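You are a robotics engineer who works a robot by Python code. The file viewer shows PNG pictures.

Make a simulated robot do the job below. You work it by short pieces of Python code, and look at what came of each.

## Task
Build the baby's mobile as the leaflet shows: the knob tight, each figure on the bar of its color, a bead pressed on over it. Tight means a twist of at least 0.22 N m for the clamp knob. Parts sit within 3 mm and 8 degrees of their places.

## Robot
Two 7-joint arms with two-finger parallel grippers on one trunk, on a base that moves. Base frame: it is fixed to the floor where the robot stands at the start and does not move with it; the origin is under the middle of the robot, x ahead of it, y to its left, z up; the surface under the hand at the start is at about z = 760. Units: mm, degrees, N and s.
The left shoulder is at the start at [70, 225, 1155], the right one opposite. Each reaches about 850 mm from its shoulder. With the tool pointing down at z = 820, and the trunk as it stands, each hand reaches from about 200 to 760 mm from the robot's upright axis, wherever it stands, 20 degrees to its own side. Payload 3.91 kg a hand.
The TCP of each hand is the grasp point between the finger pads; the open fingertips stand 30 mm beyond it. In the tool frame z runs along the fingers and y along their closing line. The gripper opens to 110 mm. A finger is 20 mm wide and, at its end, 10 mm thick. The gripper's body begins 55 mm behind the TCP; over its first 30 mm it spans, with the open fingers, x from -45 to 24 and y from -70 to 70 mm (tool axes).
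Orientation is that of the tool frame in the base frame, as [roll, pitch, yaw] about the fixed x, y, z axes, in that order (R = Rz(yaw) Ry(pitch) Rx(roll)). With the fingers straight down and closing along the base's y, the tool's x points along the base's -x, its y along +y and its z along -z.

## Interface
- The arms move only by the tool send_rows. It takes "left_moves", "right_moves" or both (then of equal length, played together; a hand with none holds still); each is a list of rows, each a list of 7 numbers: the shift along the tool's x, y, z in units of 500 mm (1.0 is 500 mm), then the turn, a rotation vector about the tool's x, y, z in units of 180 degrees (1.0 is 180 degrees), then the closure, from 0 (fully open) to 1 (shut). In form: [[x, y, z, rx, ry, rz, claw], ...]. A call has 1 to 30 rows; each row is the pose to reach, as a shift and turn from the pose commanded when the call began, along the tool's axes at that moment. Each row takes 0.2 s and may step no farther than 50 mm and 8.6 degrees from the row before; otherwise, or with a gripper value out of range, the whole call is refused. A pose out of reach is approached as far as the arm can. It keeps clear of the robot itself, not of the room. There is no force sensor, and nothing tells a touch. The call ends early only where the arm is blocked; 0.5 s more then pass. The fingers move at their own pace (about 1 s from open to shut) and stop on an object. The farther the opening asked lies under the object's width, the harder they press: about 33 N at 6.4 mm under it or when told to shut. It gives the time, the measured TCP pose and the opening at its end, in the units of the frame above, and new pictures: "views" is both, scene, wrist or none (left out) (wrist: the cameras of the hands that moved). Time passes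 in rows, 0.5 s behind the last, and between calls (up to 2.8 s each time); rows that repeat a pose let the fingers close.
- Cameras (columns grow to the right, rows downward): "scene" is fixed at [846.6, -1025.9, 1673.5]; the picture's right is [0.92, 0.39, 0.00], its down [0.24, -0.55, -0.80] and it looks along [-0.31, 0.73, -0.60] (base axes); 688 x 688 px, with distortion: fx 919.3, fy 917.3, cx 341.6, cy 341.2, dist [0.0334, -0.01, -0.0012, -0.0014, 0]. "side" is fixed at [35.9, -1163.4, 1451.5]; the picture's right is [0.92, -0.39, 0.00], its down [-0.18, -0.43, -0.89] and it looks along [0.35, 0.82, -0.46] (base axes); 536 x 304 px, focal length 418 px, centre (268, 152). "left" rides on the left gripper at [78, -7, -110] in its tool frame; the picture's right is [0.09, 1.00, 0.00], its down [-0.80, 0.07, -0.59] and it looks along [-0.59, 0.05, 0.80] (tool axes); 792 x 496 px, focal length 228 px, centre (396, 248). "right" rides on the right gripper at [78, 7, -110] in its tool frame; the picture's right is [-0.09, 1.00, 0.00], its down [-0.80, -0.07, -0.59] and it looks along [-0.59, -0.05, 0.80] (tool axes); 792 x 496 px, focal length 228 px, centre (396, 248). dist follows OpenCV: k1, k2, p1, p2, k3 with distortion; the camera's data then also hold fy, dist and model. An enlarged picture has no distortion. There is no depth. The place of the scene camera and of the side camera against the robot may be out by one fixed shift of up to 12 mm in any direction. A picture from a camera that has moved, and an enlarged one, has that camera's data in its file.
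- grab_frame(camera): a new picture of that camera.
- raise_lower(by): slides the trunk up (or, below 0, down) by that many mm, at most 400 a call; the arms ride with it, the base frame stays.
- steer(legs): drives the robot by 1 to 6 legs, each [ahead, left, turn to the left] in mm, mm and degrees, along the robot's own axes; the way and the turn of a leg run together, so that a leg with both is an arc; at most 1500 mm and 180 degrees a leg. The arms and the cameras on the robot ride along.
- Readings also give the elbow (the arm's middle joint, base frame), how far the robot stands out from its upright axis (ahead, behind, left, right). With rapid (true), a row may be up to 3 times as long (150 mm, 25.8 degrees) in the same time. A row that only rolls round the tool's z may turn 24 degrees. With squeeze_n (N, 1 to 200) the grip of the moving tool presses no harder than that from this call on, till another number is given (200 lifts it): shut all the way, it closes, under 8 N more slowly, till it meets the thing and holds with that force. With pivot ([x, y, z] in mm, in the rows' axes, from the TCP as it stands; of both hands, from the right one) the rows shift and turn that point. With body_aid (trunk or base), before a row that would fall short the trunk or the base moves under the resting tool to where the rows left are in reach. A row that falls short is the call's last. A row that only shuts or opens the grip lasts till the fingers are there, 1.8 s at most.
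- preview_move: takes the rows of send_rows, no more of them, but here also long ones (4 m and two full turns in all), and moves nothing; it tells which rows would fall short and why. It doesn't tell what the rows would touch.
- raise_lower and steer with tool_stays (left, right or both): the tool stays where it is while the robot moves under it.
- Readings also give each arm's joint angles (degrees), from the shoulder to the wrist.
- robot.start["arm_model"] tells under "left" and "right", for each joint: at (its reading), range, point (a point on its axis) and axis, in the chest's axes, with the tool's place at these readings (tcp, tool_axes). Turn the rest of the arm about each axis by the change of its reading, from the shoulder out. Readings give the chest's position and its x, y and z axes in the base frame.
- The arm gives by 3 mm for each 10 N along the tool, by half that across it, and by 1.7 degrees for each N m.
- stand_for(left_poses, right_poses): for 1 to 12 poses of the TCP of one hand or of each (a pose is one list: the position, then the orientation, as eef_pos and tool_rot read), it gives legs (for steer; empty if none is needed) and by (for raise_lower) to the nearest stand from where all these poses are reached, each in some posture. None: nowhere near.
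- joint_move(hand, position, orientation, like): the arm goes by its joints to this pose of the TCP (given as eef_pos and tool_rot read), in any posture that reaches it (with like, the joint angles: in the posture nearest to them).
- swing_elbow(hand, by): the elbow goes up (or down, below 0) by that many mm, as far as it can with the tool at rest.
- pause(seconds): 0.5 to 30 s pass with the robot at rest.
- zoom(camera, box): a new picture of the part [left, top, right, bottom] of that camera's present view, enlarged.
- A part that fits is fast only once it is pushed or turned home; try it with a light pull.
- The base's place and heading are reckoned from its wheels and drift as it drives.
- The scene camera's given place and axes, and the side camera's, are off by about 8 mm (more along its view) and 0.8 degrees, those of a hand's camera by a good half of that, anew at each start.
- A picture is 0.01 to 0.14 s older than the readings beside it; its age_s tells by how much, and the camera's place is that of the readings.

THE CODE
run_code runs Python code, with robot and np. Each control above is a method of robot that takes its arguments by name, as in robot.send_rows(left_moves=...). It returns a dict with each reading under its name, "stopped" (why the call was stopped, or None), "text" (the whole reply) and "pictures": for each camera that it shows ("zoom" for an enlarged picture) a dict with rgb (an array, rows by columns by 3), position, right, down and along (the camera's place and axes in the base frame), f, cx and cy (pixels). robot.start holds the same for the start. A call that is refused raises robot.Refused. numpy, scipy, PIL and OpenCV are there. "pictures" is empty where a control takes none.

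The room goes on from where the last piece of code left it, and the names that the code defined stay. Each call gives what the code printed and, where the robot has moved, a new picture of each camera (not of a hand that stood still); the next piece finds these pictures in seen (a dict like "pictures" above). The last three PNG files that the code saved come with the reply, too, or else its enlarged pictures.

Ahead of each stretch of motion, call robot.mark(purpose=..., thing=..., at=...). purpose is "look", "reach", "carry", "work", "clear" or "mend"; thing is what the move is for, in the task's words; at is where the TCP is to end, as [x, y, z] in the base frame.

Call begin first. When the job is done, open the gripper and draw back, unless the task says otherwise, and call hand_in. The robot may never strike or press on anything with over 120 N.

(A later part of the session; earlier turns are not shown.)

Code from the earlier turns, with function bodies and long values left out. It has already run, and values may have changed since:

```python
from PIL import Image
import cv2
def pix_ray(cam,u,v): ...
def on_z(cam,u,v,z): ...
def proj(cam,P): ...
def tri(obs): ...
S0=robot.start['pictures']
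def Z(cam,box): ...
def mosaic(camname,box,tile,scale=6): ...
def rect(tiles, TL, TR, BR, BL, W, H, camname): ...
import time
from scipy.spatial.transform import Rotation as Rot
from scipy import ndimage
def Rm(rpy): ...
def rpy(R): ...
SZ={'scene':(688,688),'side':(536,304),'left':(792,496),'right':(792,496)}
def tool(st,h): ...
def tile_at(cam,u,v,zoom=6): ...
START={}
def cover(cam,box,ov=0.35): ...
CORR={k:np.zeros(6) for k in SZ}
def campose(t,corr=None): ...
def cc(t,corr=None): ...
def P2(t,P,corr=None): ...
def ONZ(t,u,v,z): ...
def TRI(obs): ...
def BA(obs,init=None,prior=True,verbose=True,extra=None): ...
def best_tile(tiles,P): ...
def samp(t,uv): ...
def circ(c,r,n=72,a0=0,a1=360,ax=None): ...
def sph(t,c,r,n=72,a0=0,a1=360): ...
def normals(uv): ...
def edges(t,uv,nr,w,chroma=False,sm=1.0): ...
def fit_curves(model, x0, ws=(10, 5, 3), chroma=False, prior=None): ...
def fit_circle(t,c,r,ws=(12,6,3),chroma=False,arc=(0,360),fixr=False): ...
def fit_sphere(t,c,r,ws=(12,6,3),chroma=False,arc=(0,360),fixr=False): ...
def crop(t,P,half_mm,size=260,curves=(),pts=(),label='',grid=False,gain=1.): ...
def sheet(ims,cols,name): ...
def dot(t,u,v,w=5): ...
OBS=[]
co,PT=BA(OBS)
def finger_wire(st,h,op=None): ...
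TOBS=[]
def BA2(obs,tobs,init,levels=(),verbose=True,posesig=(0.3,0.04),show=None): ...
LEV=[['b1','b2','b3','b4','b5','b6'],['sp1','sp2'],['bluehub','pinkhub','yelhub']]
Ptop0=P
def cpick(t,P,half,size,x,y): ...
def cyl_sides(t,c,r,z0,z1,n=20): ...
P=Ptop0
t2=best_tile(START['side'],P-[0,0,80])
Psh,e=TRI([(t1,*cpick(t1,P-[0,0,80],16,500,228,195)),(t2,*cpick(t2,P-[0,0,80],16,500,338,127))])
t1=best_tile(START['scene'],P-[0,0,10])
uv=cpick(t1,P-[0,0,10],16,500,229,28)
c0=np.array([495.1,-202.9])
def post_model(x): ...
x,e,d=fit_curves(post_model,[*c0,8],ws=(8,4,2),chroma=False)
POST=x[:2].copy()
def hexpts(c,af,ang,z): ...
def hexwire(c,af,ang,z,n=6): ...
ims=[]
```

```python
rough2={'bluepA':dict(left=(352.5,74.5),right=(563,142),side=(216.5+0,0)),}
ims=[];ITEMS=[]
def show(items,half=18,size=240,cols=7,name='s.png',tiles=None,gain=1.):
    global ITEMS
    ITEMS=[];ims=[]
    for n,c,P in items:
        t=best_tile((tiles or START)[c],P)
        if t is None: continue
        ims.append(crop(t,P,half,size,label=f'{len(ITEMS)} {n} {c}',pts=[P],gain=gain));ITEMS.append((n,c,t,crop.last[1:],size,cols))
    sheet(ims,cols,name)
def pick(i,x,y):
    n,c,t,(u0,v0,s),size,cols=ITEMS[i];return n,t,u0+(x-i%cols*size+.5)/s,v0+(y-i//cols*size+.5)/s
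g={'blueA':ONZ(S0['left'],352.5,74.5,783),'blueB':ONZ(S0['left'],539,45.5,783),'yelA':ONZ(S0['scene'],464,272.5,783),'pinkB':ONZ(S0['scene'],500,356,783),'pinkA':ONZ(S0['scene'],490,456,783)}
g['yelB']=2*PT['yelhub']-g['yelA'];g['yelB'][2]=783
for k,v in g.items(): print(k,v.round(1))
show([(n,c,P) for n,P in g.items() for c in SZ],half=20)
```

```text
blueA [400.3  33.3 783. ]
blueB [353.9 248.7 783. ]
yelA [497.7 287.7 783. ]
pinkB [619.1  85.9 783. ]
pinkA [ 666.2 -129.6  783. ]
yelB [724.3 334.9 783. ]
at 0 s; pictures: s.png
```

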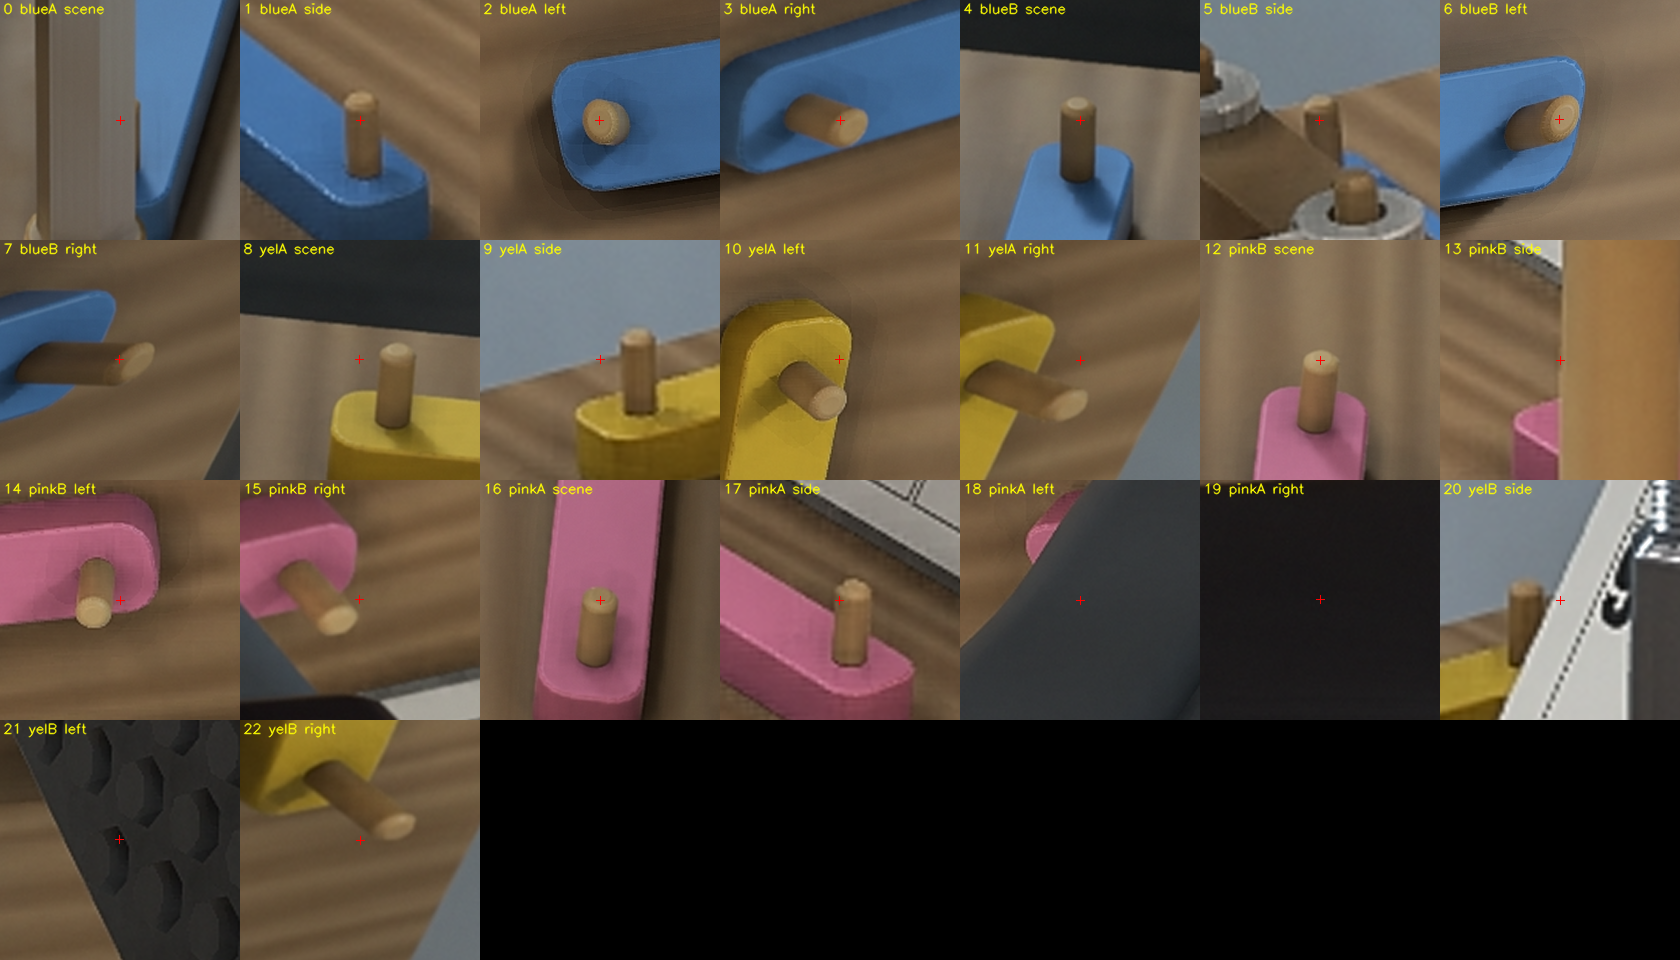

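```python
for i,x,y in [(1,361,96),(2,601,122),(3,852,127),(4,1078,103),(5,1320,100),(6,1566,115),(7,139,358),(8,397,350),(9,638,333),(10,829,402),(11,1070,403),(12,1321,358),(14,93,612),(15,340,620),(16,600,595),(17,854,584),(20,1526,584),(22,398,826)]:
    OBS.append((*pick(i,x,y),1.2))
LEV.append(['blueA','blueB','yelA','yelB','pinkA','pinkB'])
co,P,PAD=BA2(OBS,TOBS,PT,LEV,show=LEV[-1]+LEV[2]);CORR.update(co);PT.update(P)
for b in('blue','yel','pink'):
    d=PT[b+'B']-PT[b+'A'];print(b,np.linalg.norm(d),np.degrees(np.arctan2(d[1],d[0])),((PT[b+'B']+PT[b+'A'])/2).round(1))
# rack pins from side zoom picture (z2 of earlier): box [135,100,255,205]
sc=2*304/105
sp=[(541,200),(499,166),(461,136),(423,106),(386,78),(352,51)]
sd=[(195+(x-536)/sc,152.5+(y-304)/sc) for x,y in sp]
r1=TRI([(S0['side'],*sd[0]),(S0['right'],641+(706-792)/5.22,95+(231-496)/5.22)]);print(r1)
g={f'rp{i+1}':ONZ(S0['side'],*sd[i],r1[0][2]) for i in range(6)}
for k,v in g.items(): print(k,v.round(1))
show([(n,c,P) for n,P in g.items() for c in SZ],half=26,size=280,cols=6)
```

```text
scene [ 1.48  3.27  9.36 -0.59 -0.65  0.19] +- [1.59 1.17 1.89 0.05 0.07 0.05]
side [ 8.66 -0.28 13.78 -0.29  0.2  -0.18] +- [1.34 1.1  1.97 0.05 0.06 0.05]
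left [-2.14 -3.07  0.33  0.11 -0.07 -0.33] +- [0.36 0.54 0.66 0.11 0.09 0.08]
right [-0.14  2.57 -9.1   0.1   0.51  0.19] +- [0.3  0.48 0.68 0.08 0.07 0.07]
pad [ 9.66  0.76 30.03] tool res/sig [1.  1.6 0.3 0.7 0.6 1.  0.5 0.4 0.4 1.2 0.7 0.3 0.5 1. ]
pose dev rms [0.211 0.212 0.083 0.011 0.015 0.011]
blueA [400.6  33.8 786.5] +- [0.3 0.4 0.8] si0.7 le0.4 ri0.7
blueB [353.4 248.  786.4] +- [0.5 0.6 0.8] sc0.9 si0.6 le0.6 ri1.7
bluehub [377.1 140.6 772.7] +- [0.4 0.5 0.8] sc0.3 si0.2 le0.4 ri0.6
pinkA [ 666.9 -132.2  786.5] +- [0.5 0.6 0.8] sc0.3 si1.0
pinkB [620.1  81.8 786.5] +- [0.4 0.5 0.8] sc0.6 le0.3 ri0.5
pinkhub [643.6 -25.1 772.7] +- [0.4 0.5 0.8] sc0.6 si0.2 le0.6
yelA [503.7 287.3 786.5] +- [0.5 0.7 0.8] sc0.9 si0.6 le0.6 ri1.1
yelB [717.4 335.  786.5] +- [0.9 1.1 0.8] si0.5 ri0.3
yelhub [610.9 311.6 772.7] +- [0.5 0.8 0.8] sc0.3 ri0.2
blue 219.37874012117538 102.42678033456082 [377.  140.9 786.5]
yel 218.97296295026518 12.576227142120997 [610.6 311.1 786.5]
pink 218.980449198591 102.33829517024392 [643.5 -25.2 786.5]
(array([299.0131233 , -16.27046915, 896.35343013]), [0.0, 0.0])
rp1 [299.  -16.3 896.4]
rp2 [288.8  34.  896.4]
rp3 [278.8  81.2 896.4]
rp4 [268.3 130.9 896.4]
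rp5 [257.1 180.1 896.4]
rp6 [246.6 229.7 896.4]
at 0 s; pictures: s.png
```

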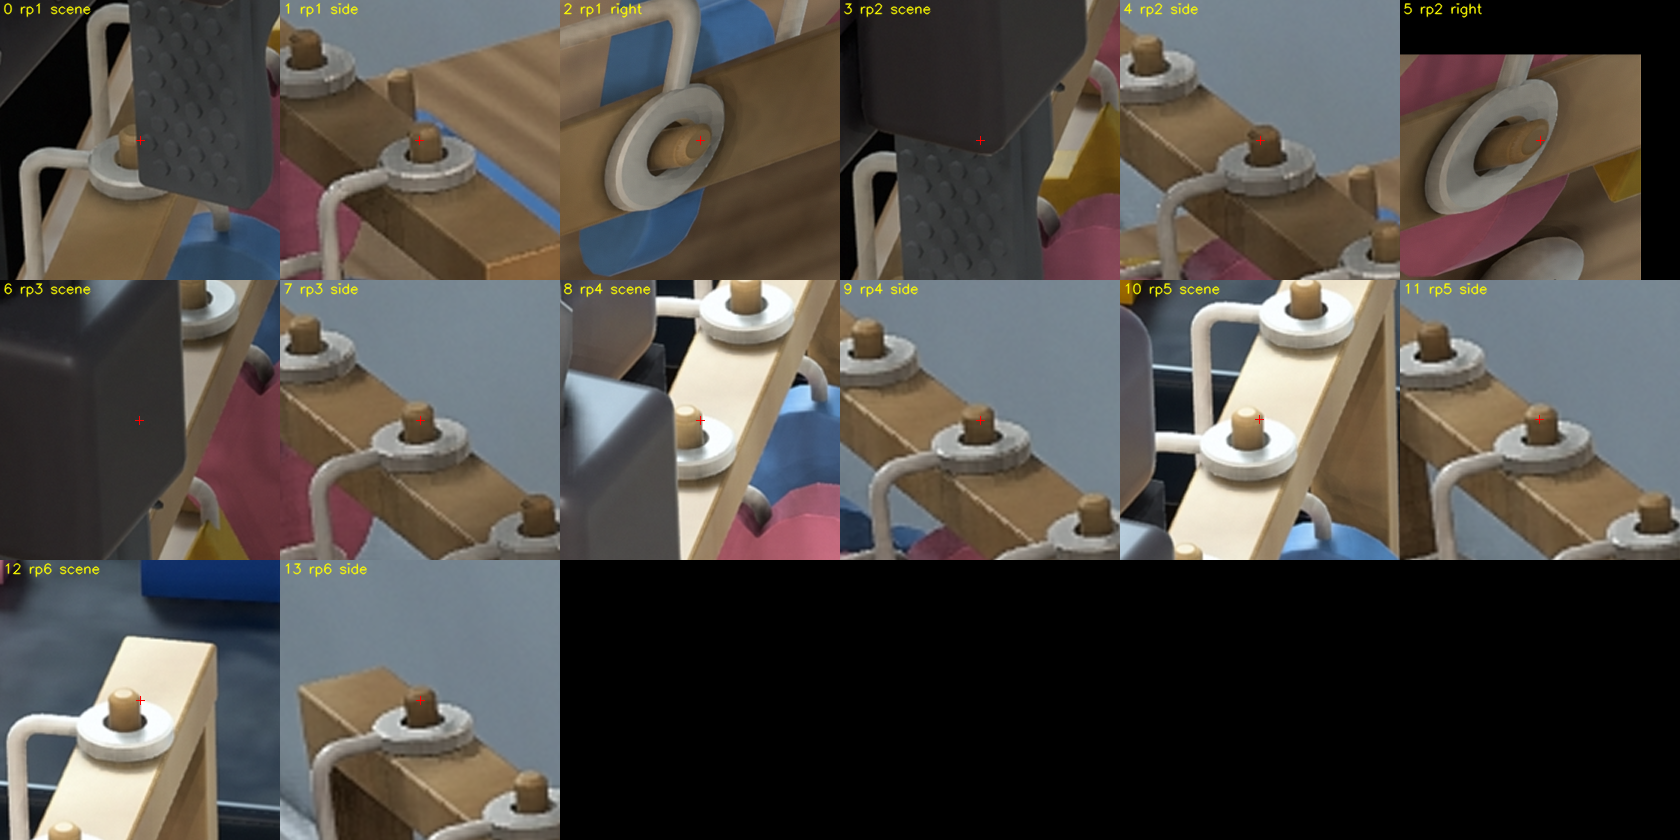

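```python
for i,x,y in [(1,426,128),(2,699,143),(4,1265,129),(5,1534,141),(7,418,406),(8,686,410),(9,979,408),(10,1246,412),(11,1541,409),(12,124,693),(13,421,692)]:
    OBS.append((*pick(i,x,y),1.5))
LEV.append([f'rp{i}' for i in range(1,7)])
co,P,PAD=BA2(OBS,TOBS,PT,LEV,show=LEV[-1]);CORR.update(co);PT.update(P)
def plane_view(tiles,O,e1,e2,r1,r2,res=0.1):
    a=np.arange(r1[0],r1[1],res);b=np.arange(r2[1],r2[0],-res)
    Pq=np.array(O)+a[None,:,None]*np.array(e1)+b[:,None,None]*np.array(e2)
    out=np.zeros((len(b),len(a),3));best=np.full((len(b),len(a)),0.)
    for t in tiles:
        uv=P2(t,Pq.reshape(-1,3)).reshape(len(b),len(a),2);H,W=t['rgb'].shape[:2]
        m=np.minimum(np.minimum(uv[...,0],W-uv[...,0]),np.minimum(uv[...,1],H-uv[...,1]))
        k=m>best
        if k.any(): out[k]=samp(t,uv)[k];best[k]=m[k]
    im=out.astype(np.uint8)
    for v in range(int(np.ceil(r1[0]/10))*10,int(r1[1])+1,10):
        x=int((v-r1[0])/res);cv2.line(im,(x,0),(x,12),(255,255,0),1);cv2.putText(im,str(v),(x+2,24),cv2.FONT_HERSHEY_SIMPLEX,.4,(255,255,0),1)
        for w in range(int(np.ceil(r2[0]/10))*10,int(r2[1])+1,10): cv2.circle(im,(x,int((r2[1]-w)/res)),1,(255,255,0),-1)
    for w in range(int(np.ceil(r2[0]/10))*10,int(r2[1])+1,10):
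        y=int((r2[1]-w)/res);cv2.putText(im,str(w),(2,y+4),cv2.FONT_HERSHEY_SIMPLEX,.4,(255,255,0),1)
    return im
def ud(a): return np.array([np.cos(np.radians(a)),np.sin(np.radians(a)),0.])
ez=np.array([0,0,1.])
d=PT['rp6']-PT['rp1'];ra=np.degrees(np.arctan2(d[1],d[0]));print(ra,np.linalg.norm(d)/5)
ims=[plane_view(START[c],[*PT[n][:2],0],ud(ra-90),ez,(-40,40),(790,910),0.15) for c,n in(('side','rp1'),('scene','rp1'),('scene','rp6'))]
sheet(ims,3,'s.png')
```

```text
scene [ 1.51  3.31  9.34 -0.59 -0.66  0.19] +- [1.58 1.17 1.89 0.05 0.07 0.05]
side [ 8.77 -0.34 13.58 -0.29  0.2  -0.18] +- [1.33 1.09 1.95 0.05 0.06 0.05]
left [-2.14 -3.06  0.34  0.11 -0.07 -0.33] +- [0.36 0.54 0.66 0.11 0.09 0.08]
right [-0.15  2.57 -9.07  0.11  0.52  0.19] +- [0.3  0.48 0.68 0.08 0.07 0.07]
pad [ 9.66  0.76 30.03] tool res/sig [1.  1.6 0.3 0.7 0.5 1.  0.5 0.4 0.4 1.2 0.8 0.3 0.4 0.9]
pose dev rms [0.203 0.213 0.084 0.011 0.014 0.011]
rp1 [299.4 -19.  900.3] +- [0.3 0.6 0.8] si1.2 ri0.2
rp2 [289.   29.5 900.4] +- [0.4 0.7 0.8] si0.2 ri0.0
rp4 [267.5 126.9 900.4] +- [0.6 1.  0.8] sc0.2 si0.2
rp5 [256.7 175.3 900.4] +- [0.7 1.1 0.8] sc0.1 si0.1
rp6 [246.1 224.2 900.3] +- [0.7 1.1 0.8] sc0.3 si0.6
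102.35824125879053 49.779491995572826
at 0 s; pictures: s.png
```

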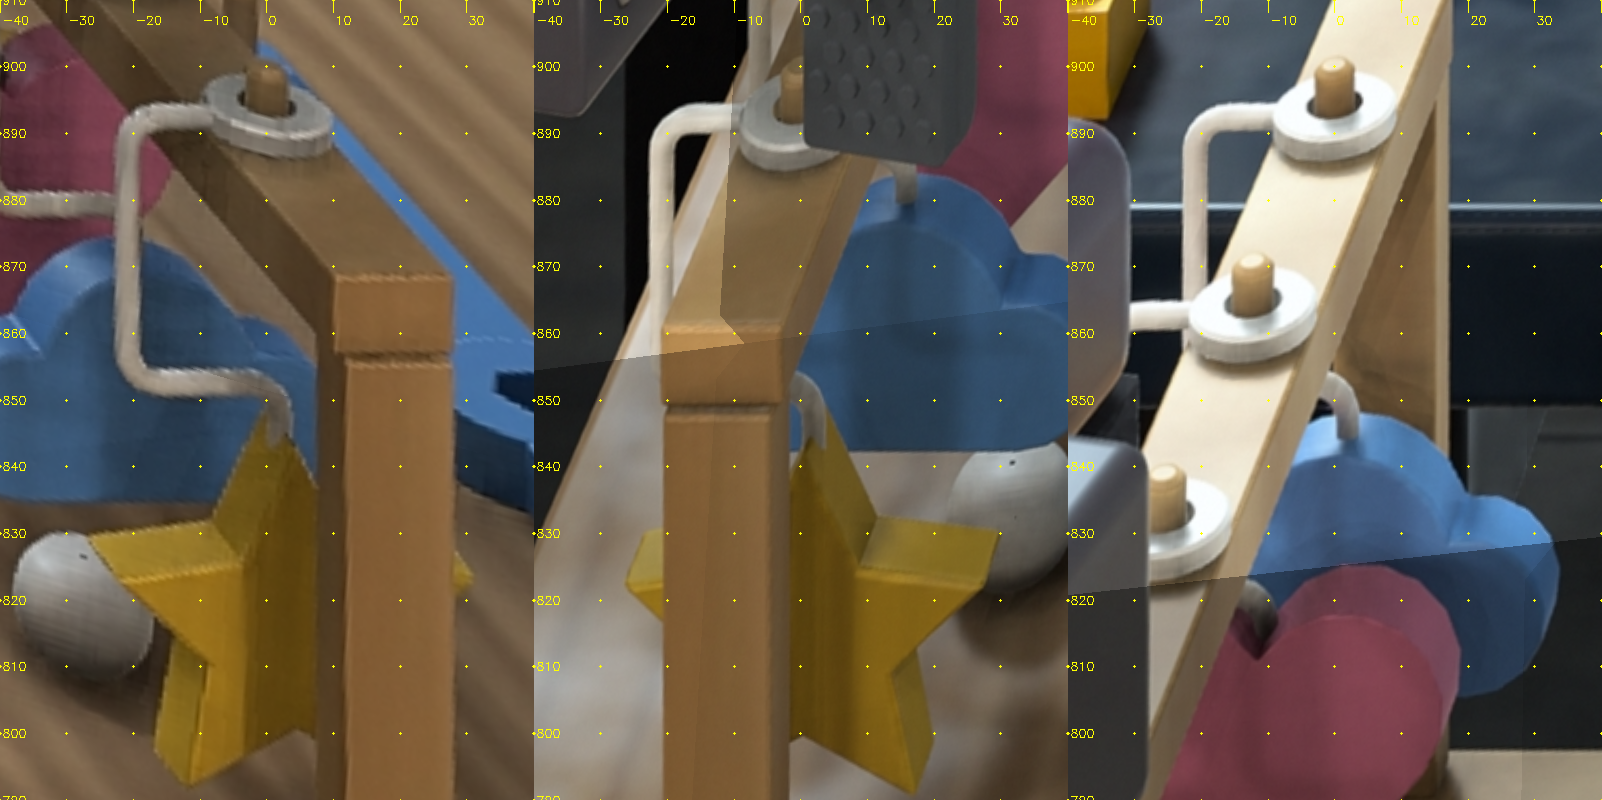

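```python
O=np.array([*PT['rp1'][:2],0]);e1=ud(ra-90)
oo=[]
for c,(a,z) in(('side',(-27.5,826.5)),('scene',(32,840.5))):
    Q=O+e1*a+ez*z;t=best_tile(START[c],Q);u,v=dot(t,*P2(t,Q)[0],3);OBS.append(('b6',t,u,v,.6));oo.append((t,u,v))
PT['b6']=TRI(oo)[0];print('b6',TRI(oo))
PT['rp3']=(PT['rp2']+PT['rp4'])/2
for n in('b5','b6'): print(n,'rel rack',(PT[n]-O)@e1,(PT[n]-O)@ud(ra))
for n,r,dz in(('green',24,21),('orange',20,16),('b4',10.5,8.5),('b1',10.5,8.5)):
    for c in('scene','left'):
        t=best_tile(START[c],PT[n]-[0,0,dz])
        if t is None: continue
        x,e,_=fit_curves(lambda x:[(t,sph(t,[*PT[n][:2],x[0]],x[1],40,-30,30)),(t,sph(t,[*PT[n][:2],x[0]],x[1],40,150,210))],[PT[n][2]-dz,r],ws=(14,7,3),chroma=True);print(n,c,x.round(2),round(e,2))
AM=robot.start['arm_model']
def chest(st): return np.array(st['chest position']),np.array(st['chest axes']).T
def FK(h,q,frames=False):
    m=AM[h];R=np.eye(3);p=np.zeros(3);pts=[];axs=[]
    for i in range(7):
        a=np.array(m['axis'][i]);a=a/np.linalg.norm(a);o=np.array(m['point'][i])
        pts.append(R@o+p);axs.append(R@a)
        Ri=Rot.from_rotvec(a*np.radians(q[i]-m['at'][i])).as_matrix()
        p=p+R@(o-Ri@o);R=R@Ri
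    T=R@np.array(m['tcp'])+p;RT=R@np.array(m['tool_axes']).T
    return (T,RT,np.array(pts),np.array(axs)) if frames else (T,RT)
for h in('left','right'):
    cp,cR=chest(robot.start);T,RT,pts,axs=FK(h,robot.start[h+'_joint angles'],True);print(h,(cp+cR@T).round(1),rpy(cR@RT).round(1),(pts@cR.T+cp).round(0))
```

```text
b6 (array([290.43169914,  65.79792107, 776.89235235]), [0.0, 0.0])
b5 rel rack 53.617333514536185 187.0416250136631
b6 rel rack 9.399065600099455 84.72191051023776
green scene [781.15  26.55] 0.33
green left [781.83  26.69] 0.48
orange scene [776.27  20.65] 0.23
orange left [774.74  21.3 ] 0.53
b4 scene [769.39  10.36] 0.14
b4 left [767.13  10.52] 0.08
b1 scene [769.06  10.51] 0.11
left [ 476.3   98.7 1028.3] [-180.     0.2  180. ] [[  69.  155. 1155.]
 [  69.  225. 1155.]
 [ 138.  264. 1199.]
 [ 307.  337. 1301.]
 [ 442.   85. 1284.]
 [ 476.   99. 1218.]
 [ 476.   99. 1163.]]
right [ 381.9 -216.7 1029.8] [1.799e+02 1.000e-01 1.799e+02] [[  69. -155. 1155.]
 [  69. -225. 1155.]
 [ 105. -296. 1197.]
 [ 205. -450. 1300.]
 [ 346. -202. 1284.]
 [ 382. -217. 1220.]
 [ 382. -217. 1165.]]
at 0 s; pictures: none, as the robot has not moved
```

```python
def TR(az,tilt=0.):
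    # tool x (camera side) points to azimuth az when fingers are down; tilt>0 swings the fingers toward az (camera above), tilt<0 away from it (camera below)
    x=ud(az);z=-ez;y=np.cross(z,x);R=np.array([x,y,z]).T
    return R@Rot.from_euler('y',tilt,degrees=True).as_matrix()
print(rpy(TR(180)),TR(0,45).round(2))
def fastFK(h):
    m=AM[h];A=np.array(m['axis']);A=A/np.linalg.norm(A,axis=1,keepdims=True);O=np.array(m['point']);at=np.array(m['at']);tc=np.array(m['tcp']);U,_,Vt=np.linalg.svd(np.array(m['tool_axes']).T);R0=U@Vt
    K=np.array([[[0,-a[2],a[1]],[a[2],0,-a[0]],[-a[1],a[0],0]] for a in A]);K2=K@K;I=np.eye(3)
    def f(q):
        d=np.radians(q-at);Ri=I+np.sin(d)[:,None,None]*K+(1-np.cos(d))[:,None,None]*K2
        R=I;p=np.zeros(3);pts=np.empty((7,3));ax=np.empty((7,3))
        for i in range(7):
            pts[i]=R@O[i]+p;ax[i]=R@A[i];R=R@Ri[i];p=pts[i]-R@O[i]
        return R@tc+p,R@R0,pts,ax
    return f
FKf={h:fastFK(h) for h in AM};RNG={h:np.array(AM[h]['range']) for h in AM}
def logR(R):
    v=np.array([R[2,1]-R[1,2],R[0,2]-R[2,0],R[1,0]-R[0,1]])/2;s=np.linalg.norm(v);c=(np.trace(R)-1)/2
    return v*np.arctan2(s,c)/s if s>1e-9 else v
def IK(h,P,R,q0,ch=None,dz=0,it=40,center=0.05):
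    cp,cR=ch or chest(robot.start);Pc=cR.T@(np.array(P)-cp-[0,0,dz]);Rc=cR.T@R
    q=np.array(q0,float);lo,hi=RNG[h].T;mid=(lo+hi)/2;hw=(hi-lo)/2
    for k in range(it):
        T,RT,pts,ax=FKf[h](q);e=np.r_[(Pc-T)/300,logR(Rc@RT.T)]
        J=np.vstack([np.cross(ax,T-pts).T/300,ax.T]);free=np.ones(7)
        g=-center*((q-mid)/hw)**5*(k<it-6)*3
        for _ in range(3):
            Jf=J*free;Ji=Jf.T@np.linalg.inv(Jf@Jf.T+1e-4*np.eye(6));dq=Ji@e+(np.diag(free)-Ji@Jf)@g
            bad=((q>=hi-.01)&(dq>0))|((q<=lo+.01)&(dq<0))
            if not bad.any(): break
            free[bad]=0
        m=np.abs(dq).max();dq*=min(1,.3/max(m,1e-9));q=np.clip(q+np.degrees(dq),lo,hi)
    T,RT,pts,ax=FKf[h](q)
    return q,np.linalg.norm(Pc-T)+np.degrees(np.linalg.norm(logR(Rc@RT.T)))
def sweep(h,P,tilt=0,dz=0,step=20):
    q0=robot.start[h+'_joint angles'];q,e=IK(h,P,TR(180,0),q0,dz=dz)
    out={}
    for sgn in(1,-1):
        qq=q.copy()
        for a in range(0,400,step):
            qq,e=IK(h,P,TR(180+sgn*a,tilt),qq,dz=dz,it=22)
            if e<1: out[180+sgn*a]=qq
            elif abs(qq[6])>171: break
    return out
for h in('left','right'):
    for dz in(0,120):
        for nm,P in(('post',[495,-203,1070]),('rack',[250,100,900]),('yel',[580,305,792]),('pink',[643,-25,792]),('b3',[778,-267,792])):
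            o=sweep(h,P,0,dz);ks=sorted(o)
            print(h,dz,nm,(ks[0],ks[-1],len(ks),o[ks[len(ks)//2]].round(0)) if ks else None)
```

```text
[180.   0. 180.] [[ 0.71  0.    0.71]
 [ 0.   -1.    0.  ]
 [ 0.71  0.   -0.71]]
left 0 post None
left 0 rack None
left 0 yel (-120, 240, 19, array([  90.,   37., -111.,   63.,  -71.,    9.,   -2.]))
left 0 pink None
left 0 b3 None
left 120 post None
left 120 rack None
left 120 yel (-120, 500, 32, array([ 65.,  28., -85.,  39., -69.,  -8., 119.]))
left 120 pink None
left 120 b3 None
right 0 post (160, 500, 18, array([ 140.,   32., -129.,   96.,  -78.,   40.,  -16.]))
right 0 rack None
right 0 yel None
right 0 pink None
right 0 b3 None
right 120 post (160, 500, 18, array([ 121.,   38., -122.,  100.,  -75.,   22.,  -12.]))
right 120 rack None
right 120 yel None
right 120 pink None
right 120 b3 None
at 0 s; pictures: none, as the robot has not moved
```

```python
rng=np.random.default_rng(0)
def IKall(h,P,R,dz=0,n=25):
    sols=[]
    for k in range(n):
        q0=rng.uniform(*RNG[h].T);q,e=IK(h,P,R,q0,dz=dz,it=50)
        if e<1: sols.append(q)
    return sols
for h,nm,P in(('left','post',[495,-203,1070]),('left','rack',[250,100,900]),('right','pink',[643,-25,792]),('right','rack',[250,100,900]),('left','pink',[643,-25,792]),('right','b3',[778,-267,792]),('left','green',[454,160,800])):
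    for dz in(-100,0,120):
        s=IKall(h,P,TR(180),dz,14);print(h,nm,dz,len(s),[list(q.round(0).astype(int).tolist()) for q in s[:3]])
def rel(p0,R0,P,R,claw):
    return [*(R0.T@(np.array(P)-p0)/500),*(Rot.from_matrix(R0.T@R).as_rotvec()/np.pi),claw]
p0,R0=tool(robot.start,'right')
r=robot.preview_move(right_moves=[rel(p0,R0,[643,-25,900],TR(180),0),rel(p0,R0,[643,-25,792],TR(180),0)]);print(r)
p0,R0=tool(robot.start,'left')
r=robot.preview_move(left_moves=[rel(p0,R0,[250,100,1000],TR(180),0),rel(p0,R0,[250,100,900],TR(180),0)]);print(r)
```

```text
left post -100 0 []
left post 0 0 []
left post 120 0 []
left rack -100 0 []
left rack 0 0 []
left rack 120 4 [[-15, 27, -44, 136, 25, -108, 26], [-3, 34, -58, 135, 47, -110, 18], [-21, 22, -37, 136, 12, -107, 30]]
right pink -100 3 [[99, -17, -144, 28, -65, 53, 142], [99, -17, -144, 28, -65, 53, 142], [99, -17, -144, 28, -65, 53, 142]]
right pink 0 3 [[53, -13, -9, 38, -26, -91, 42], [50, -15, -11, 41, -6, -93, 24], [52, -14, -10, 39, -21, -92, 37]]
right pink 120 0 []
right rack -100 2 [[136, -5, -98, 116, -57, 36, -142], [137, -5, -99, 116, -55, 36, -141]]
right rack 0 4 [[118, -11, -104, 114, -61, 17, -144], [126, -12, -108, 115, -52, 21, -141], [124, -12, -107, 115, -54, 20, -142]]
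right rack 120 1 [[-2, -3, -57, 110, -9, -112, 66]]
left pink -100 3 [[58, -20, -10, 42, -7, -103, 29], [58, -20, -13, 42, 3, -103, 21], [58, -20, -14, 42, 6, -103, 19]]
left pink 0 3 [[62, -18, -12, 22, -26, -84, 47], [62, -18, -12, 22, -26, -84, 47], [57, -20, -13, 29, -2, -88, 25]]
left pink 120 0 []
right b3 -100 0 []
right b3 0 0 []
right b3 120 0 []
left green -100 2 [[-59, 147, 52, 110, -63, 18, 162], [-59, 147, 52, 110, -63, 18, 162]]
left green 0 4 [[88, 39, -105, 101, -75, -4, 152], [7, -1, -10, 108, 2, -115, 9], [96, 37, -115, 102, -68, 0, 154]]
left green 120 4 [[57, 35, -83, 84, -74, -25, 134], [4, -4, 1, 91, -39, -96, 39], [59, 35, -86, 84, -73, -23, 134]]
{'stopped': None, 'text': 'right hand would fall short: row 2 (row 2: joint 3 at its end (1 is at the shoulder); short by 12.0 mm and 0.0 degrees; another posture of the arm reaches the last pose; with body_aid the robot looks for a place from which the rows are in reach)', 'right hand would fall short': 'row 2 (row 2: joint 3 at its end (1 is at the shoulder); short by 12.0 mm and 0.0 degrees; another posture of the arm reaches the last pose; with body_aid the robot looks for a place from which the rows are in reach)', 'pictures': {}}
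{'stopped': None, 'text': 'left hand would fall short: row 1, 2 (row 1: joint 5, 7 at its end (1 is at the shoulder); short by 147.0 mm and 0.0 degrees; the last pose is in reach with the trunk moved by 150.0 mm; with body_aid the robot looks for a place from which the rows are in reach)', 'left hand would fall short': 'row 1, 2 (row 1: joint 5, 7 at its end (1 is at the shoulder); short by 147.0 mm and 0.0 degrees; the last pose is in reach with the trunk moved by 150.0 mm; with body_aid the robot looks for a place from which the rows are in reach)', 'pictures': {}}
at 0 s; pictures: scene, side
```

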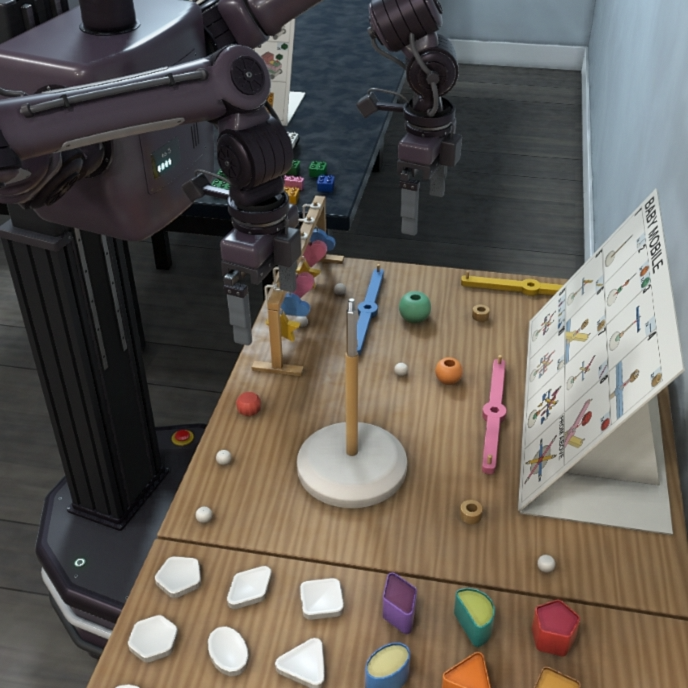

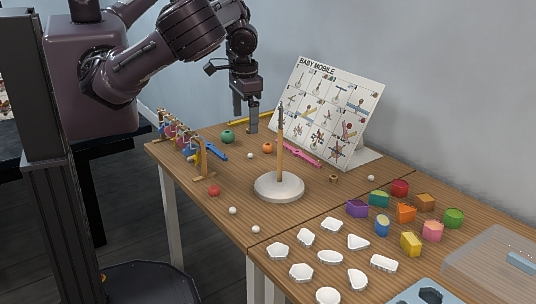

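```python
def batchFK(h):
    m=AM[h];A=np.array(m['axis']);A=A/np.linalg.norm(A,axis=1,keepdims=True);O=np.array(m['point']);at=np.array(m['at']);tc=np.array(m['tcp']);U,_,Vt=np.linalg.svd(np.array(m['tool_axes']).T);R0=U@Vt
    K=np.array([[[0,-a[2],a[1]],[a[2],0,-a[0]],[-a[1],a[0],0]] for a in A]);K2=K@K;I=np.eye(3)
    def f(q):
        n=len(q);d=np.radians(q-at);R=np.tile(I,(n,1,1));p=np.zeros((n,3));pts=np.empty((n,7,3));ax=np.empty((n,7,3))
        for i in range(7):
            pts[:,i]=R@O[i]+p;ax[:,i]=R@A[i];R=R@(I+np.sin(d[:,i])[:,None,None]*K[i]+(1-np.cos(d[:,i]))[:,None,None]*K2[i]);p=pts[:,i]-R@O[i]
        return R@tc+p,R@R0,pts,ax
    return f
BFK={h:batchFK(h) for h in AM}
def BIK(h,Pc,Rc,q0,it=60,free7=True,margin=1.5):
    q=np.array(q0,float);lo,hi=RNG[h].T.copy();lo+=margin;hi-=margin;lo[3]=12
    if free7: lo[6],hi[6]=-1000,1000
    mid=(lo+hi)/2;hw=(hi-lo)/2;q=np.clip(q,lo,hi)
    for k in range(it):
        T,RT,pts,ax=BFK[h](q);e=np.c_[(Pc-T)/300,Rot.from_matrix(Rc@RT.transpose(0,2,1)).as_rotvec()]
        J=np.concatenate([np.cross(ax,T[:,None]-pts)/300,ax],2).transpose(0,2,1);free=np.ones_like(q)
        g=-.1*((q-mid)/hw)**5*(k<it-10)
        for _ in range(3):
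            Jf=J*free[:,None];Ji=Jf.transpose(0,2,1)@np.linalg.inv(Jf@Jf.transpose(0,2,1)+3e-4*np.eye(6))
            gf=g*free;dq=(Ji@(e-(Jf@gf[...,None])[...,0])[...,None])[...,0]+gf
            free[((q>=hi-.01)&(dq>0))|((q<=lo+.01)&(dq<0))]=0
        dq*=np.minimum(1,.25/np.maximum(np.abs(dq).max(1,keepdims=True),1e-9));q=np.clip(q+np.degrees(dq),lo,hi)
    T,RT,pts,ax=BFK[h](q)
    return q,np.linalg.norm(Pc-T,axis=1)+np.degrees(Rot.from_matrix(Rc@RT.transpose(0,2,1)).magnitude())
xs=np.arange(150,851,25);ys=np.arange(-700,301,25);X,Y=np.meshgrid(xs,ys,indexing='ij')
qA=np.array([120,35,-115,90,-75,20,0.]);qB=np.array([20,10,-15,80,-5,-100,30.])
t=time.time();MAP={}
for zr in(0,-100,-200,-300,-400,-500):
    Pc=np.c_[X.ravel(),Y.ravel(),np.full(X.size,zr)];Rc=np.tile(TR(0),(X.size,1,1))
    a=BIK('right',Pc,Rc,np.tile(qA,(X.size,1)));b=BIK('right',Pc,Rc,np.tile(qB,(X.size,1)));MAP[zr]=(a,b)
print(time.time()-t)
ims=[]
for zr,(a,b) in MAP.items():
    im=np.zeros(X.shape+(3,),np.uint8)+40
    im[...,0]+=(200*((a[1]<1)&(a[0][:,5]>-60))).reshape(X.shape).astype(np.uint8);im[...,1]+=(200*(((b[1]<1)&(b[0][:,5]<-60))|((a[1]<1)&(a[0][:,5]<-60)))).reshape(X.shape).astype(np.uint8)
    im=cv2.resize(im[::-1,::-1],None,fx=14,fy=14,interpolation=cv2.INTER_NEAREST)
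    for x in range(200,851,100): cv2.putText(im,str(x),(0,int((850-x)/25*14+11)),0,.4,(255,255,255),1);cv2.line(im,(28,int((850-x)/25*14+7)),(600,int((850-x)/25*14+7)),(120,120,120),1)
    for y in range(-700,301,100): cv2.putText(im,str(y),(int((300-y)/25*14-6),400),0,.4,(255,255,255),1);cv2.line(im,(int((300-y)/25*14+7),0),(int((300-y)/25*14+7),388),(120,120,120),1)
    cv2.putText(im,f'zrel {zr}',(40,20),0,.6,(0,255,255),1);ims.append(im)
sheet(ims,3,'s.png')
```

```text
9.864209175109863
at 0 s; pictures: s.png
```

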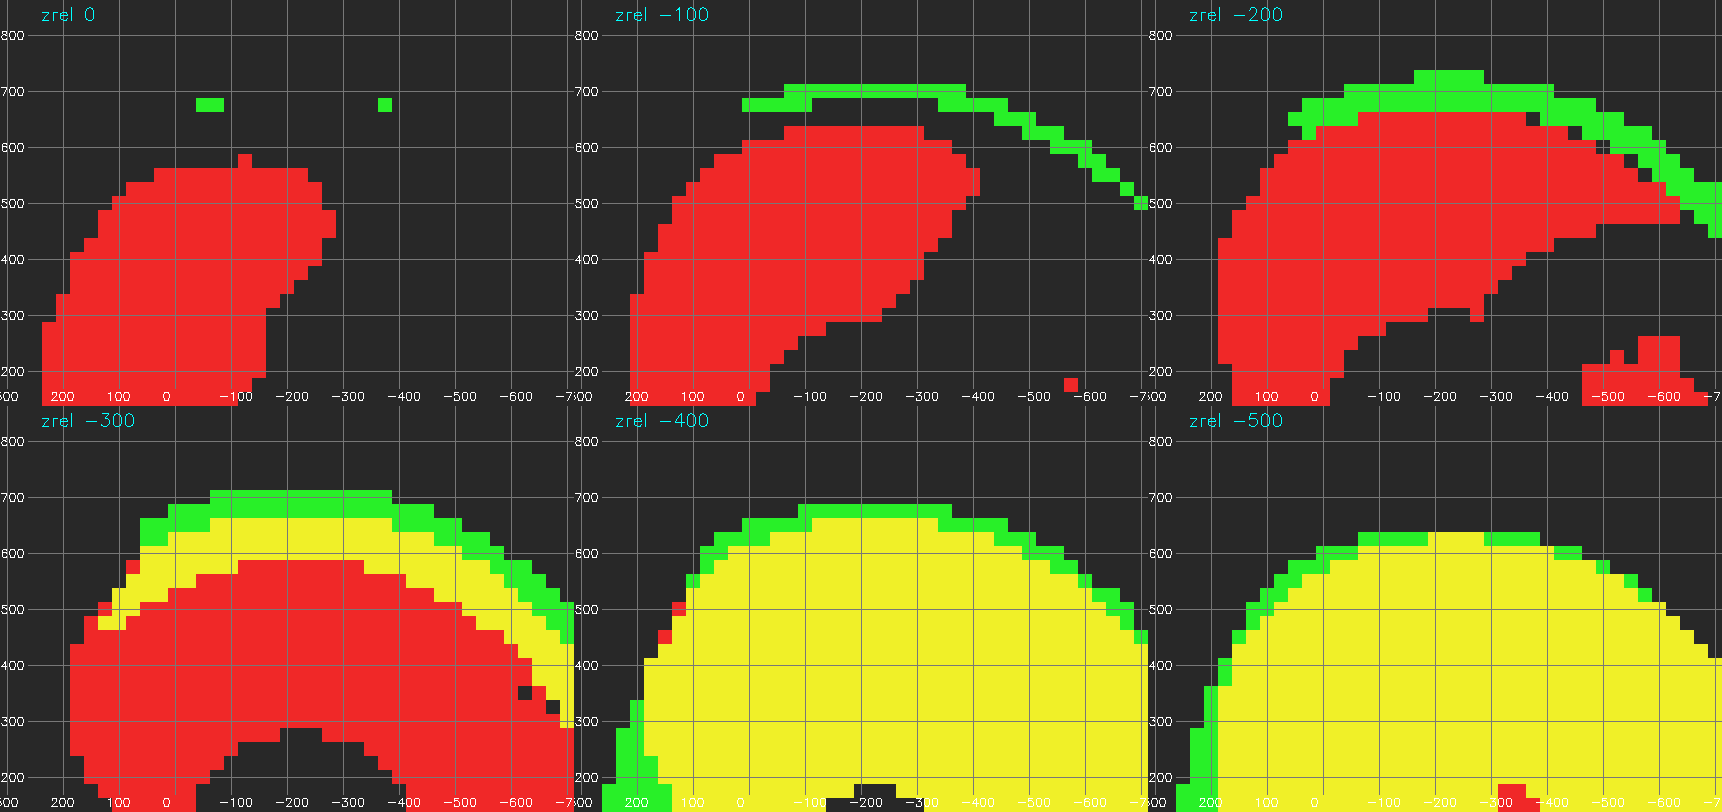

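```python
za=Z('side',[60,130,360,304]);za['cam']='side';Image.fromarray(cv2.resize(za['rgb'],None,fx=2,fy=2,interpolation=cv2.INTER_CUBIC)).save('z1.png')
p,R=tool(robot.start,'right');pl,Rl=tool(robot.start,'left')
tg=cover('scene',[345,0,470,240])
ims=[plane_view(tg,[pl[0],pl[1],pl[2]],[1,0,0],ez,(-130,110),(-50,300),.4),plane_view([S0['scene']]+START['scene'],p,[1,0,0],ez,(-130,110),(-50,300),.4),plane_view([S0['side']]+START['side'],p,[1,0,0],ez,(-130,110),(-50,300),.4)]
sheet(ims,3,'s.png')
for nm,c,uv,z in [('tableFL','side',(145,145),760),('tableFR','scene',(160,538),760),('tableBR','side',(416,170),760),('tableLedge','scene',(460,267),760),('leaf BL','scene',(529,322),760),('leaf BR','scene',(519,510),760),('rackfoot1a','scene',(252,368),766),('rackfoot1b','scene',(303,372),766),('baseL','scene',(297,462),785),('baseR','scene',(408,462),785)]:
    print(nm,ONZ(S0[c],*uv,z).round(0))
for k,(a,b) in {'TL':((654,189),(299.5,56)),'TR':((683,370),(384,84))}.items(): print(k,TRI([(S0['scene'],*a),(S0['side'],*b)]))
for z in(150,200,250): print(z,[ONZ(S0['scene'],*uv,z).round(0).tolist() for uv in[(37,540),(45,575),(95,630),(205,428),(80,563),(182,438)]],[ONZ(S0['side'],*uv,z).round(0).tolist() for uv in[(103,267),(165,261),(203,280),(222,298)]])
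print(TRI([(S0['scene'],372,103),(S0['scene'],372,103.1)]) if 0 else '')
```

```text
tableFL [170. 252. 760.]
tableFR [ 320. -410.  760.]
tableBR [ 953. -268.  760.]
tableLedge [476. 336. 760.]
leaf BL [632. 221. 760.]
leaf BR [ 724. -187.  760.]
rackfoot1a [271. -71. 766.]
rackfoot1b [348. -49. 766.]
baseL [ 432. -244.  785.]
baseR [ 569. -186.  785.]
TL (array([ 777.98875357,  243.89944131, 1024.0875522 ]), [0.1, 0.1])
TR (array([ 869.50868583, -157.11627331, 1023.83602878]), [3.6, 3.6])
150 [[-270.0, -104.0, 150.0], [-196.0, -172.0, 150.0], [-25.0, -240.0, 150.0], [-120.0, 334.0, 150.0], [-149.0, -119.0, 150.0], [-152.0, 282.0, 150.0]] [[-69.0, 383.0, 150.0], [187.0, 316.0, 150.0], [311.0, 140.0, 150.0], [355.0, 16.0, 150.0]]
200 [[-233.0, -134.0, 200.0], [-162.0, -200.0, 200.0], [3.0, -266.0, 200.0], [-88.0, 289.0, 200.0], [-117.0, -149.0, 200.0], [-119.0, 239.0, 200.0]] [[-64.0, 323.0, 200.0], [181.0, 259.0, 200.0], [301.0, 90.0, 200.0], [343.0, -29.0, 200.0]]
250 [[-196.0, -165.0, 250.0], [-127.0, -228.0, 250.0], [32.0, -292.0, 250.0], [-56.0, 244.0, 250.0], [-84.0, -179.0, 250.0], [-86.0, 196.0, 250.0]] [[-60.0, 264.0, 250.0], [176.0, 202.0, 250.0], [291.0, 40.0, 250.0], [332.0, -74.0, 250.0]]
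at 0 s; pictures: z1.png, s.png
```

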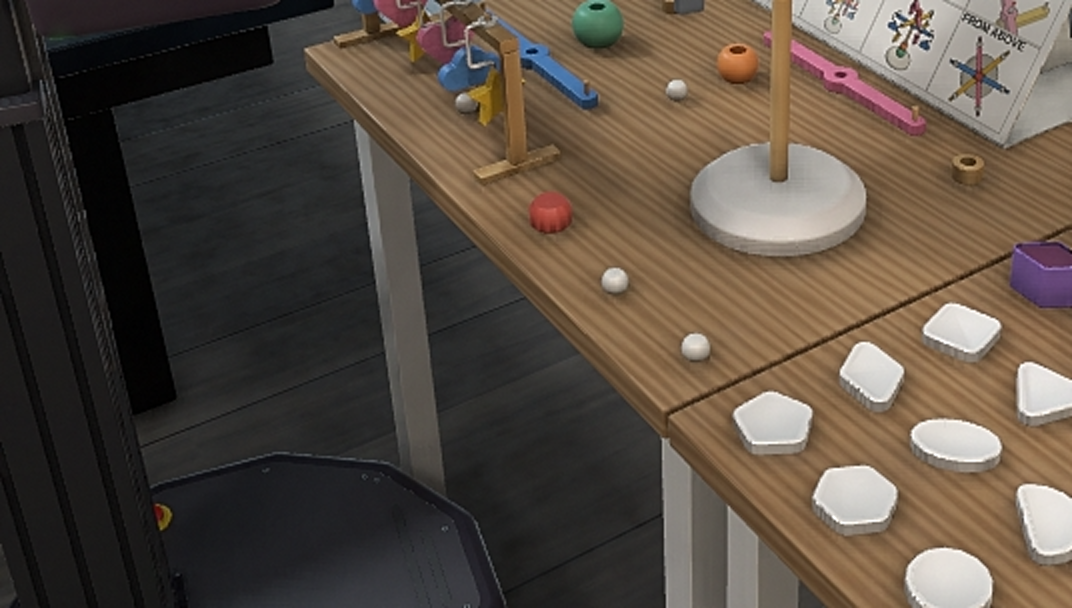

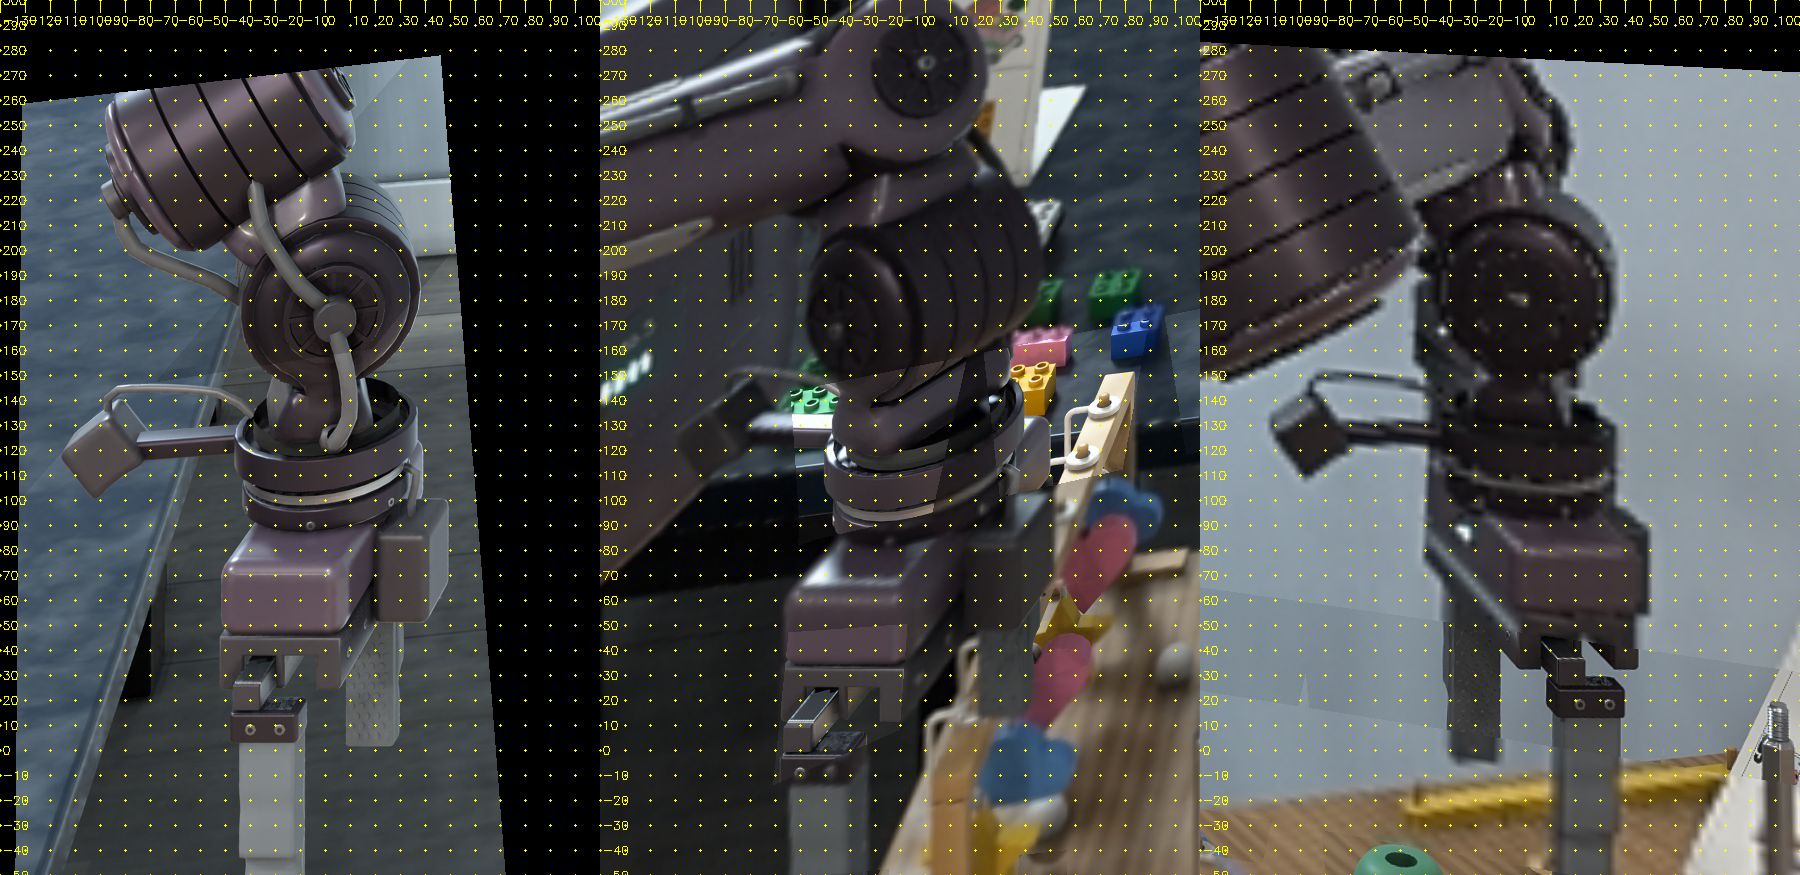

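```python
from scipy.interpolate import RegularGridInterpolator
xs=np.arange(120,761,16);ys=np.arange(-640,281,16);X,Y=np.meshgrid(xs,ys,indexing='ij');zs=np.arange(-550,1,50);SD=[]
t=time.time()
for zr in zs:
    Pc=np.c_[X.ravel(),Y.ravel(),np.full(X.size,zr)];Rc=np.tile(TR(0),(X.size,1,1))
    q,e=BIK('right',Pc,Rc,np.tile(qA,(X.size,1)));ok=((e<1)&(q[:,1]<100)).reshape(X.shape)&(X>190)
    SD.append(16*(ndimage.distance_transform_edt(ok)-ndimage.distance_transform_edt(~ok))-8*np.sign(ok-.5))
SDF=RegularGridInterpolator((zs,xs,ys),np.array(SD),bounds_error=False,fill_value=-200);print(time.time()-t)
def marg(h,P,S,cz):
    P=np.atleast_2d(np.array(P,float));Rz=Rot.from_euler('z',-S[2],degrees=True).as_matrix();L=(P-[S[0],S[1],0])@Rz.T
    return SDF(np.c_[L[:,2]-cz,L[:,0]-4,L[:,1]*(1 if h=='right' else -1)]).min()
PO=np.array([494.9,-203.1,0])
col={100:'b',280:'b',160:'y',340:'y',40:'p',220:'p'};zc={'b':985,'y':1013,'p':1041};rk=dict(zip(range(1,7),'ybpypb'))
import itertools
def ph1(S):
    best=(-999,)
    for cz in(1155,1200,1250):
        m=min(marg('left',[PO+[0,25,1095],PO+[0,25,985],[582,305,790],[582,305,900],[555,202,790],[637,4,790],[384,111,790]],S,cz),marg('right',[PO+[0,0,1095],[670,-223,790],[670,-223,950],[309,-152,790]],S,cz))
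        best=max(best,(round(m),cz))
    return best
def ph2(S):
    best=(-999,)
    for cz in(1250,1300,1350):
        pk={(h,k):marg(h,[PT[f'rp{k}']+ud(192.4)*22+[0,0,5],PT[f'rp{k}']+ud(192.4)*45+[0,0,35]],S,cz) for h in('left','right') for k in rk}
        pl={(h,a):marg(h,[PO+ud(a)*131+[0,0,zc[col[a]]+5],PO+ud(a)*150+[0,0,zc[col[a]]+25]],S,cz) for h in('left','right') for a in col}
        m=[];asg=[]
        for c in'ybp':
            ks=[k for k in rk if rk[k]==c];an=[a for a in col if col[a]==c]
            o=max((min(max(min(pk[h,k],pl[h,a]) for h in('left','right')) for k,a in zip(ks,p)),p) for p in(an,an[::-1]));m.append(o[0]);asg.append((ks,o[1]))
        best=max(best,(round(min(m)),cz,asg))
    return best
res=[]
for sx in(-30,0,30,60):
    for sy in(-160,-120,-80,-40,0):
        for hd in(-20,-10,0,10):
            S=(sx,sy,hd);res.append((S,ph1(S),ph2(S)))
for key in(lambda r:r[1][0],lambda r:r[2][0],lambda r:min(r[1][0],r[2][0])):
    for r in sorted(res,key=key,reverse=True)[:5]: print(r)
    print()
```

```text
20.656577825546265
((60, -80, 0), (50, 1155), (-54, 1350, [([1, 4], [340, 160]), ([2, 6], [280, 100]), ([3, 5], [220, 40])]))
((60, -120, 0), (44, 1155), (-54, 1350, [([1, 4], [340, 160]), ([2, 6], [280, 100]), ([3, 5], [220, 40])]))
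((60, -160, 10), (43, 1155), (-9, 1350, [([1, 4], [340, 160]), ([2, 6], [280, 100]), ([3, 5], [220, 40])]))
((60, -120, 10), (31, 1155), (-1, 1350, [([1, 4], [340, 160]), ([2, 6], [280, 100]), ([3, 5], [220, 40])]))
((60, -160, 0), (30, 1155), (-62, 1350, [([1, 4], [340, 160]), ([2, 6], [280, 100]), ([3, 5], [220, 40])]))

((-30, -40, 10), (-78, 1200), (16, 1350, [([1, 4], [340, 160]), ([2, 6], [280, 100]), ([3, 5], [220, 40])]))
((-30, 0, 10), (-106, 1200), (13, 1350, [([1, 4], [340, 160]), ([2, 6], [280, 100]), ([3, 5], [220, 40])]))
((0, -40, 10), (-57, 1200), (11, 1350, [([1, 4], [340, 160]), ([2, 6], [280, 100]), ([3, 5], [220, 40])]))
((-30, 0, 0), (-51, 1200), (10, 1350, [([1, 4], [340, 160]), ([2, 6], [280, 100]), ([3, 5], [220, 40])]))
((0, -80, 0), (-9, 1155), (6, 1350, [([1, 4], [340, 160]), ([2, 6], [280, 100]), ([3, 5], [220, 40])]))

((30, -120, 10), (9, 1155), (-1, 1350, [([1, 4], [340, 160]), ([2, 6], [280, 100]), ([3, 5], [220, 40])]))
((60, -120, 10), (31, 1155), (-1, 1350, [([1, 4], [340, 160]), ([2, 6], [280, 100]), ([3, 5], [220, 40])]))
((60, -80, 10), (10, 1200), (-7, 1350, [([1, 4], [340, 160]), ([2, 6], [280, 100]), ([3, 5], [220, 40])]))
((0, -80, 0), (-9, 1155), (6, 1350, [([1, 4], [340, 160]), ([2, 6], [280, 100]), ([3, 5], [220, 40])]))
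((30, -160, 10), (15, 1155), (-9, 1300, [([1, 4], [340, 160]), ([2, 6], [280, 100]), ([3, 5], [220, 40])]))
at 0 s; pictures: none, as the robot has not moved
```

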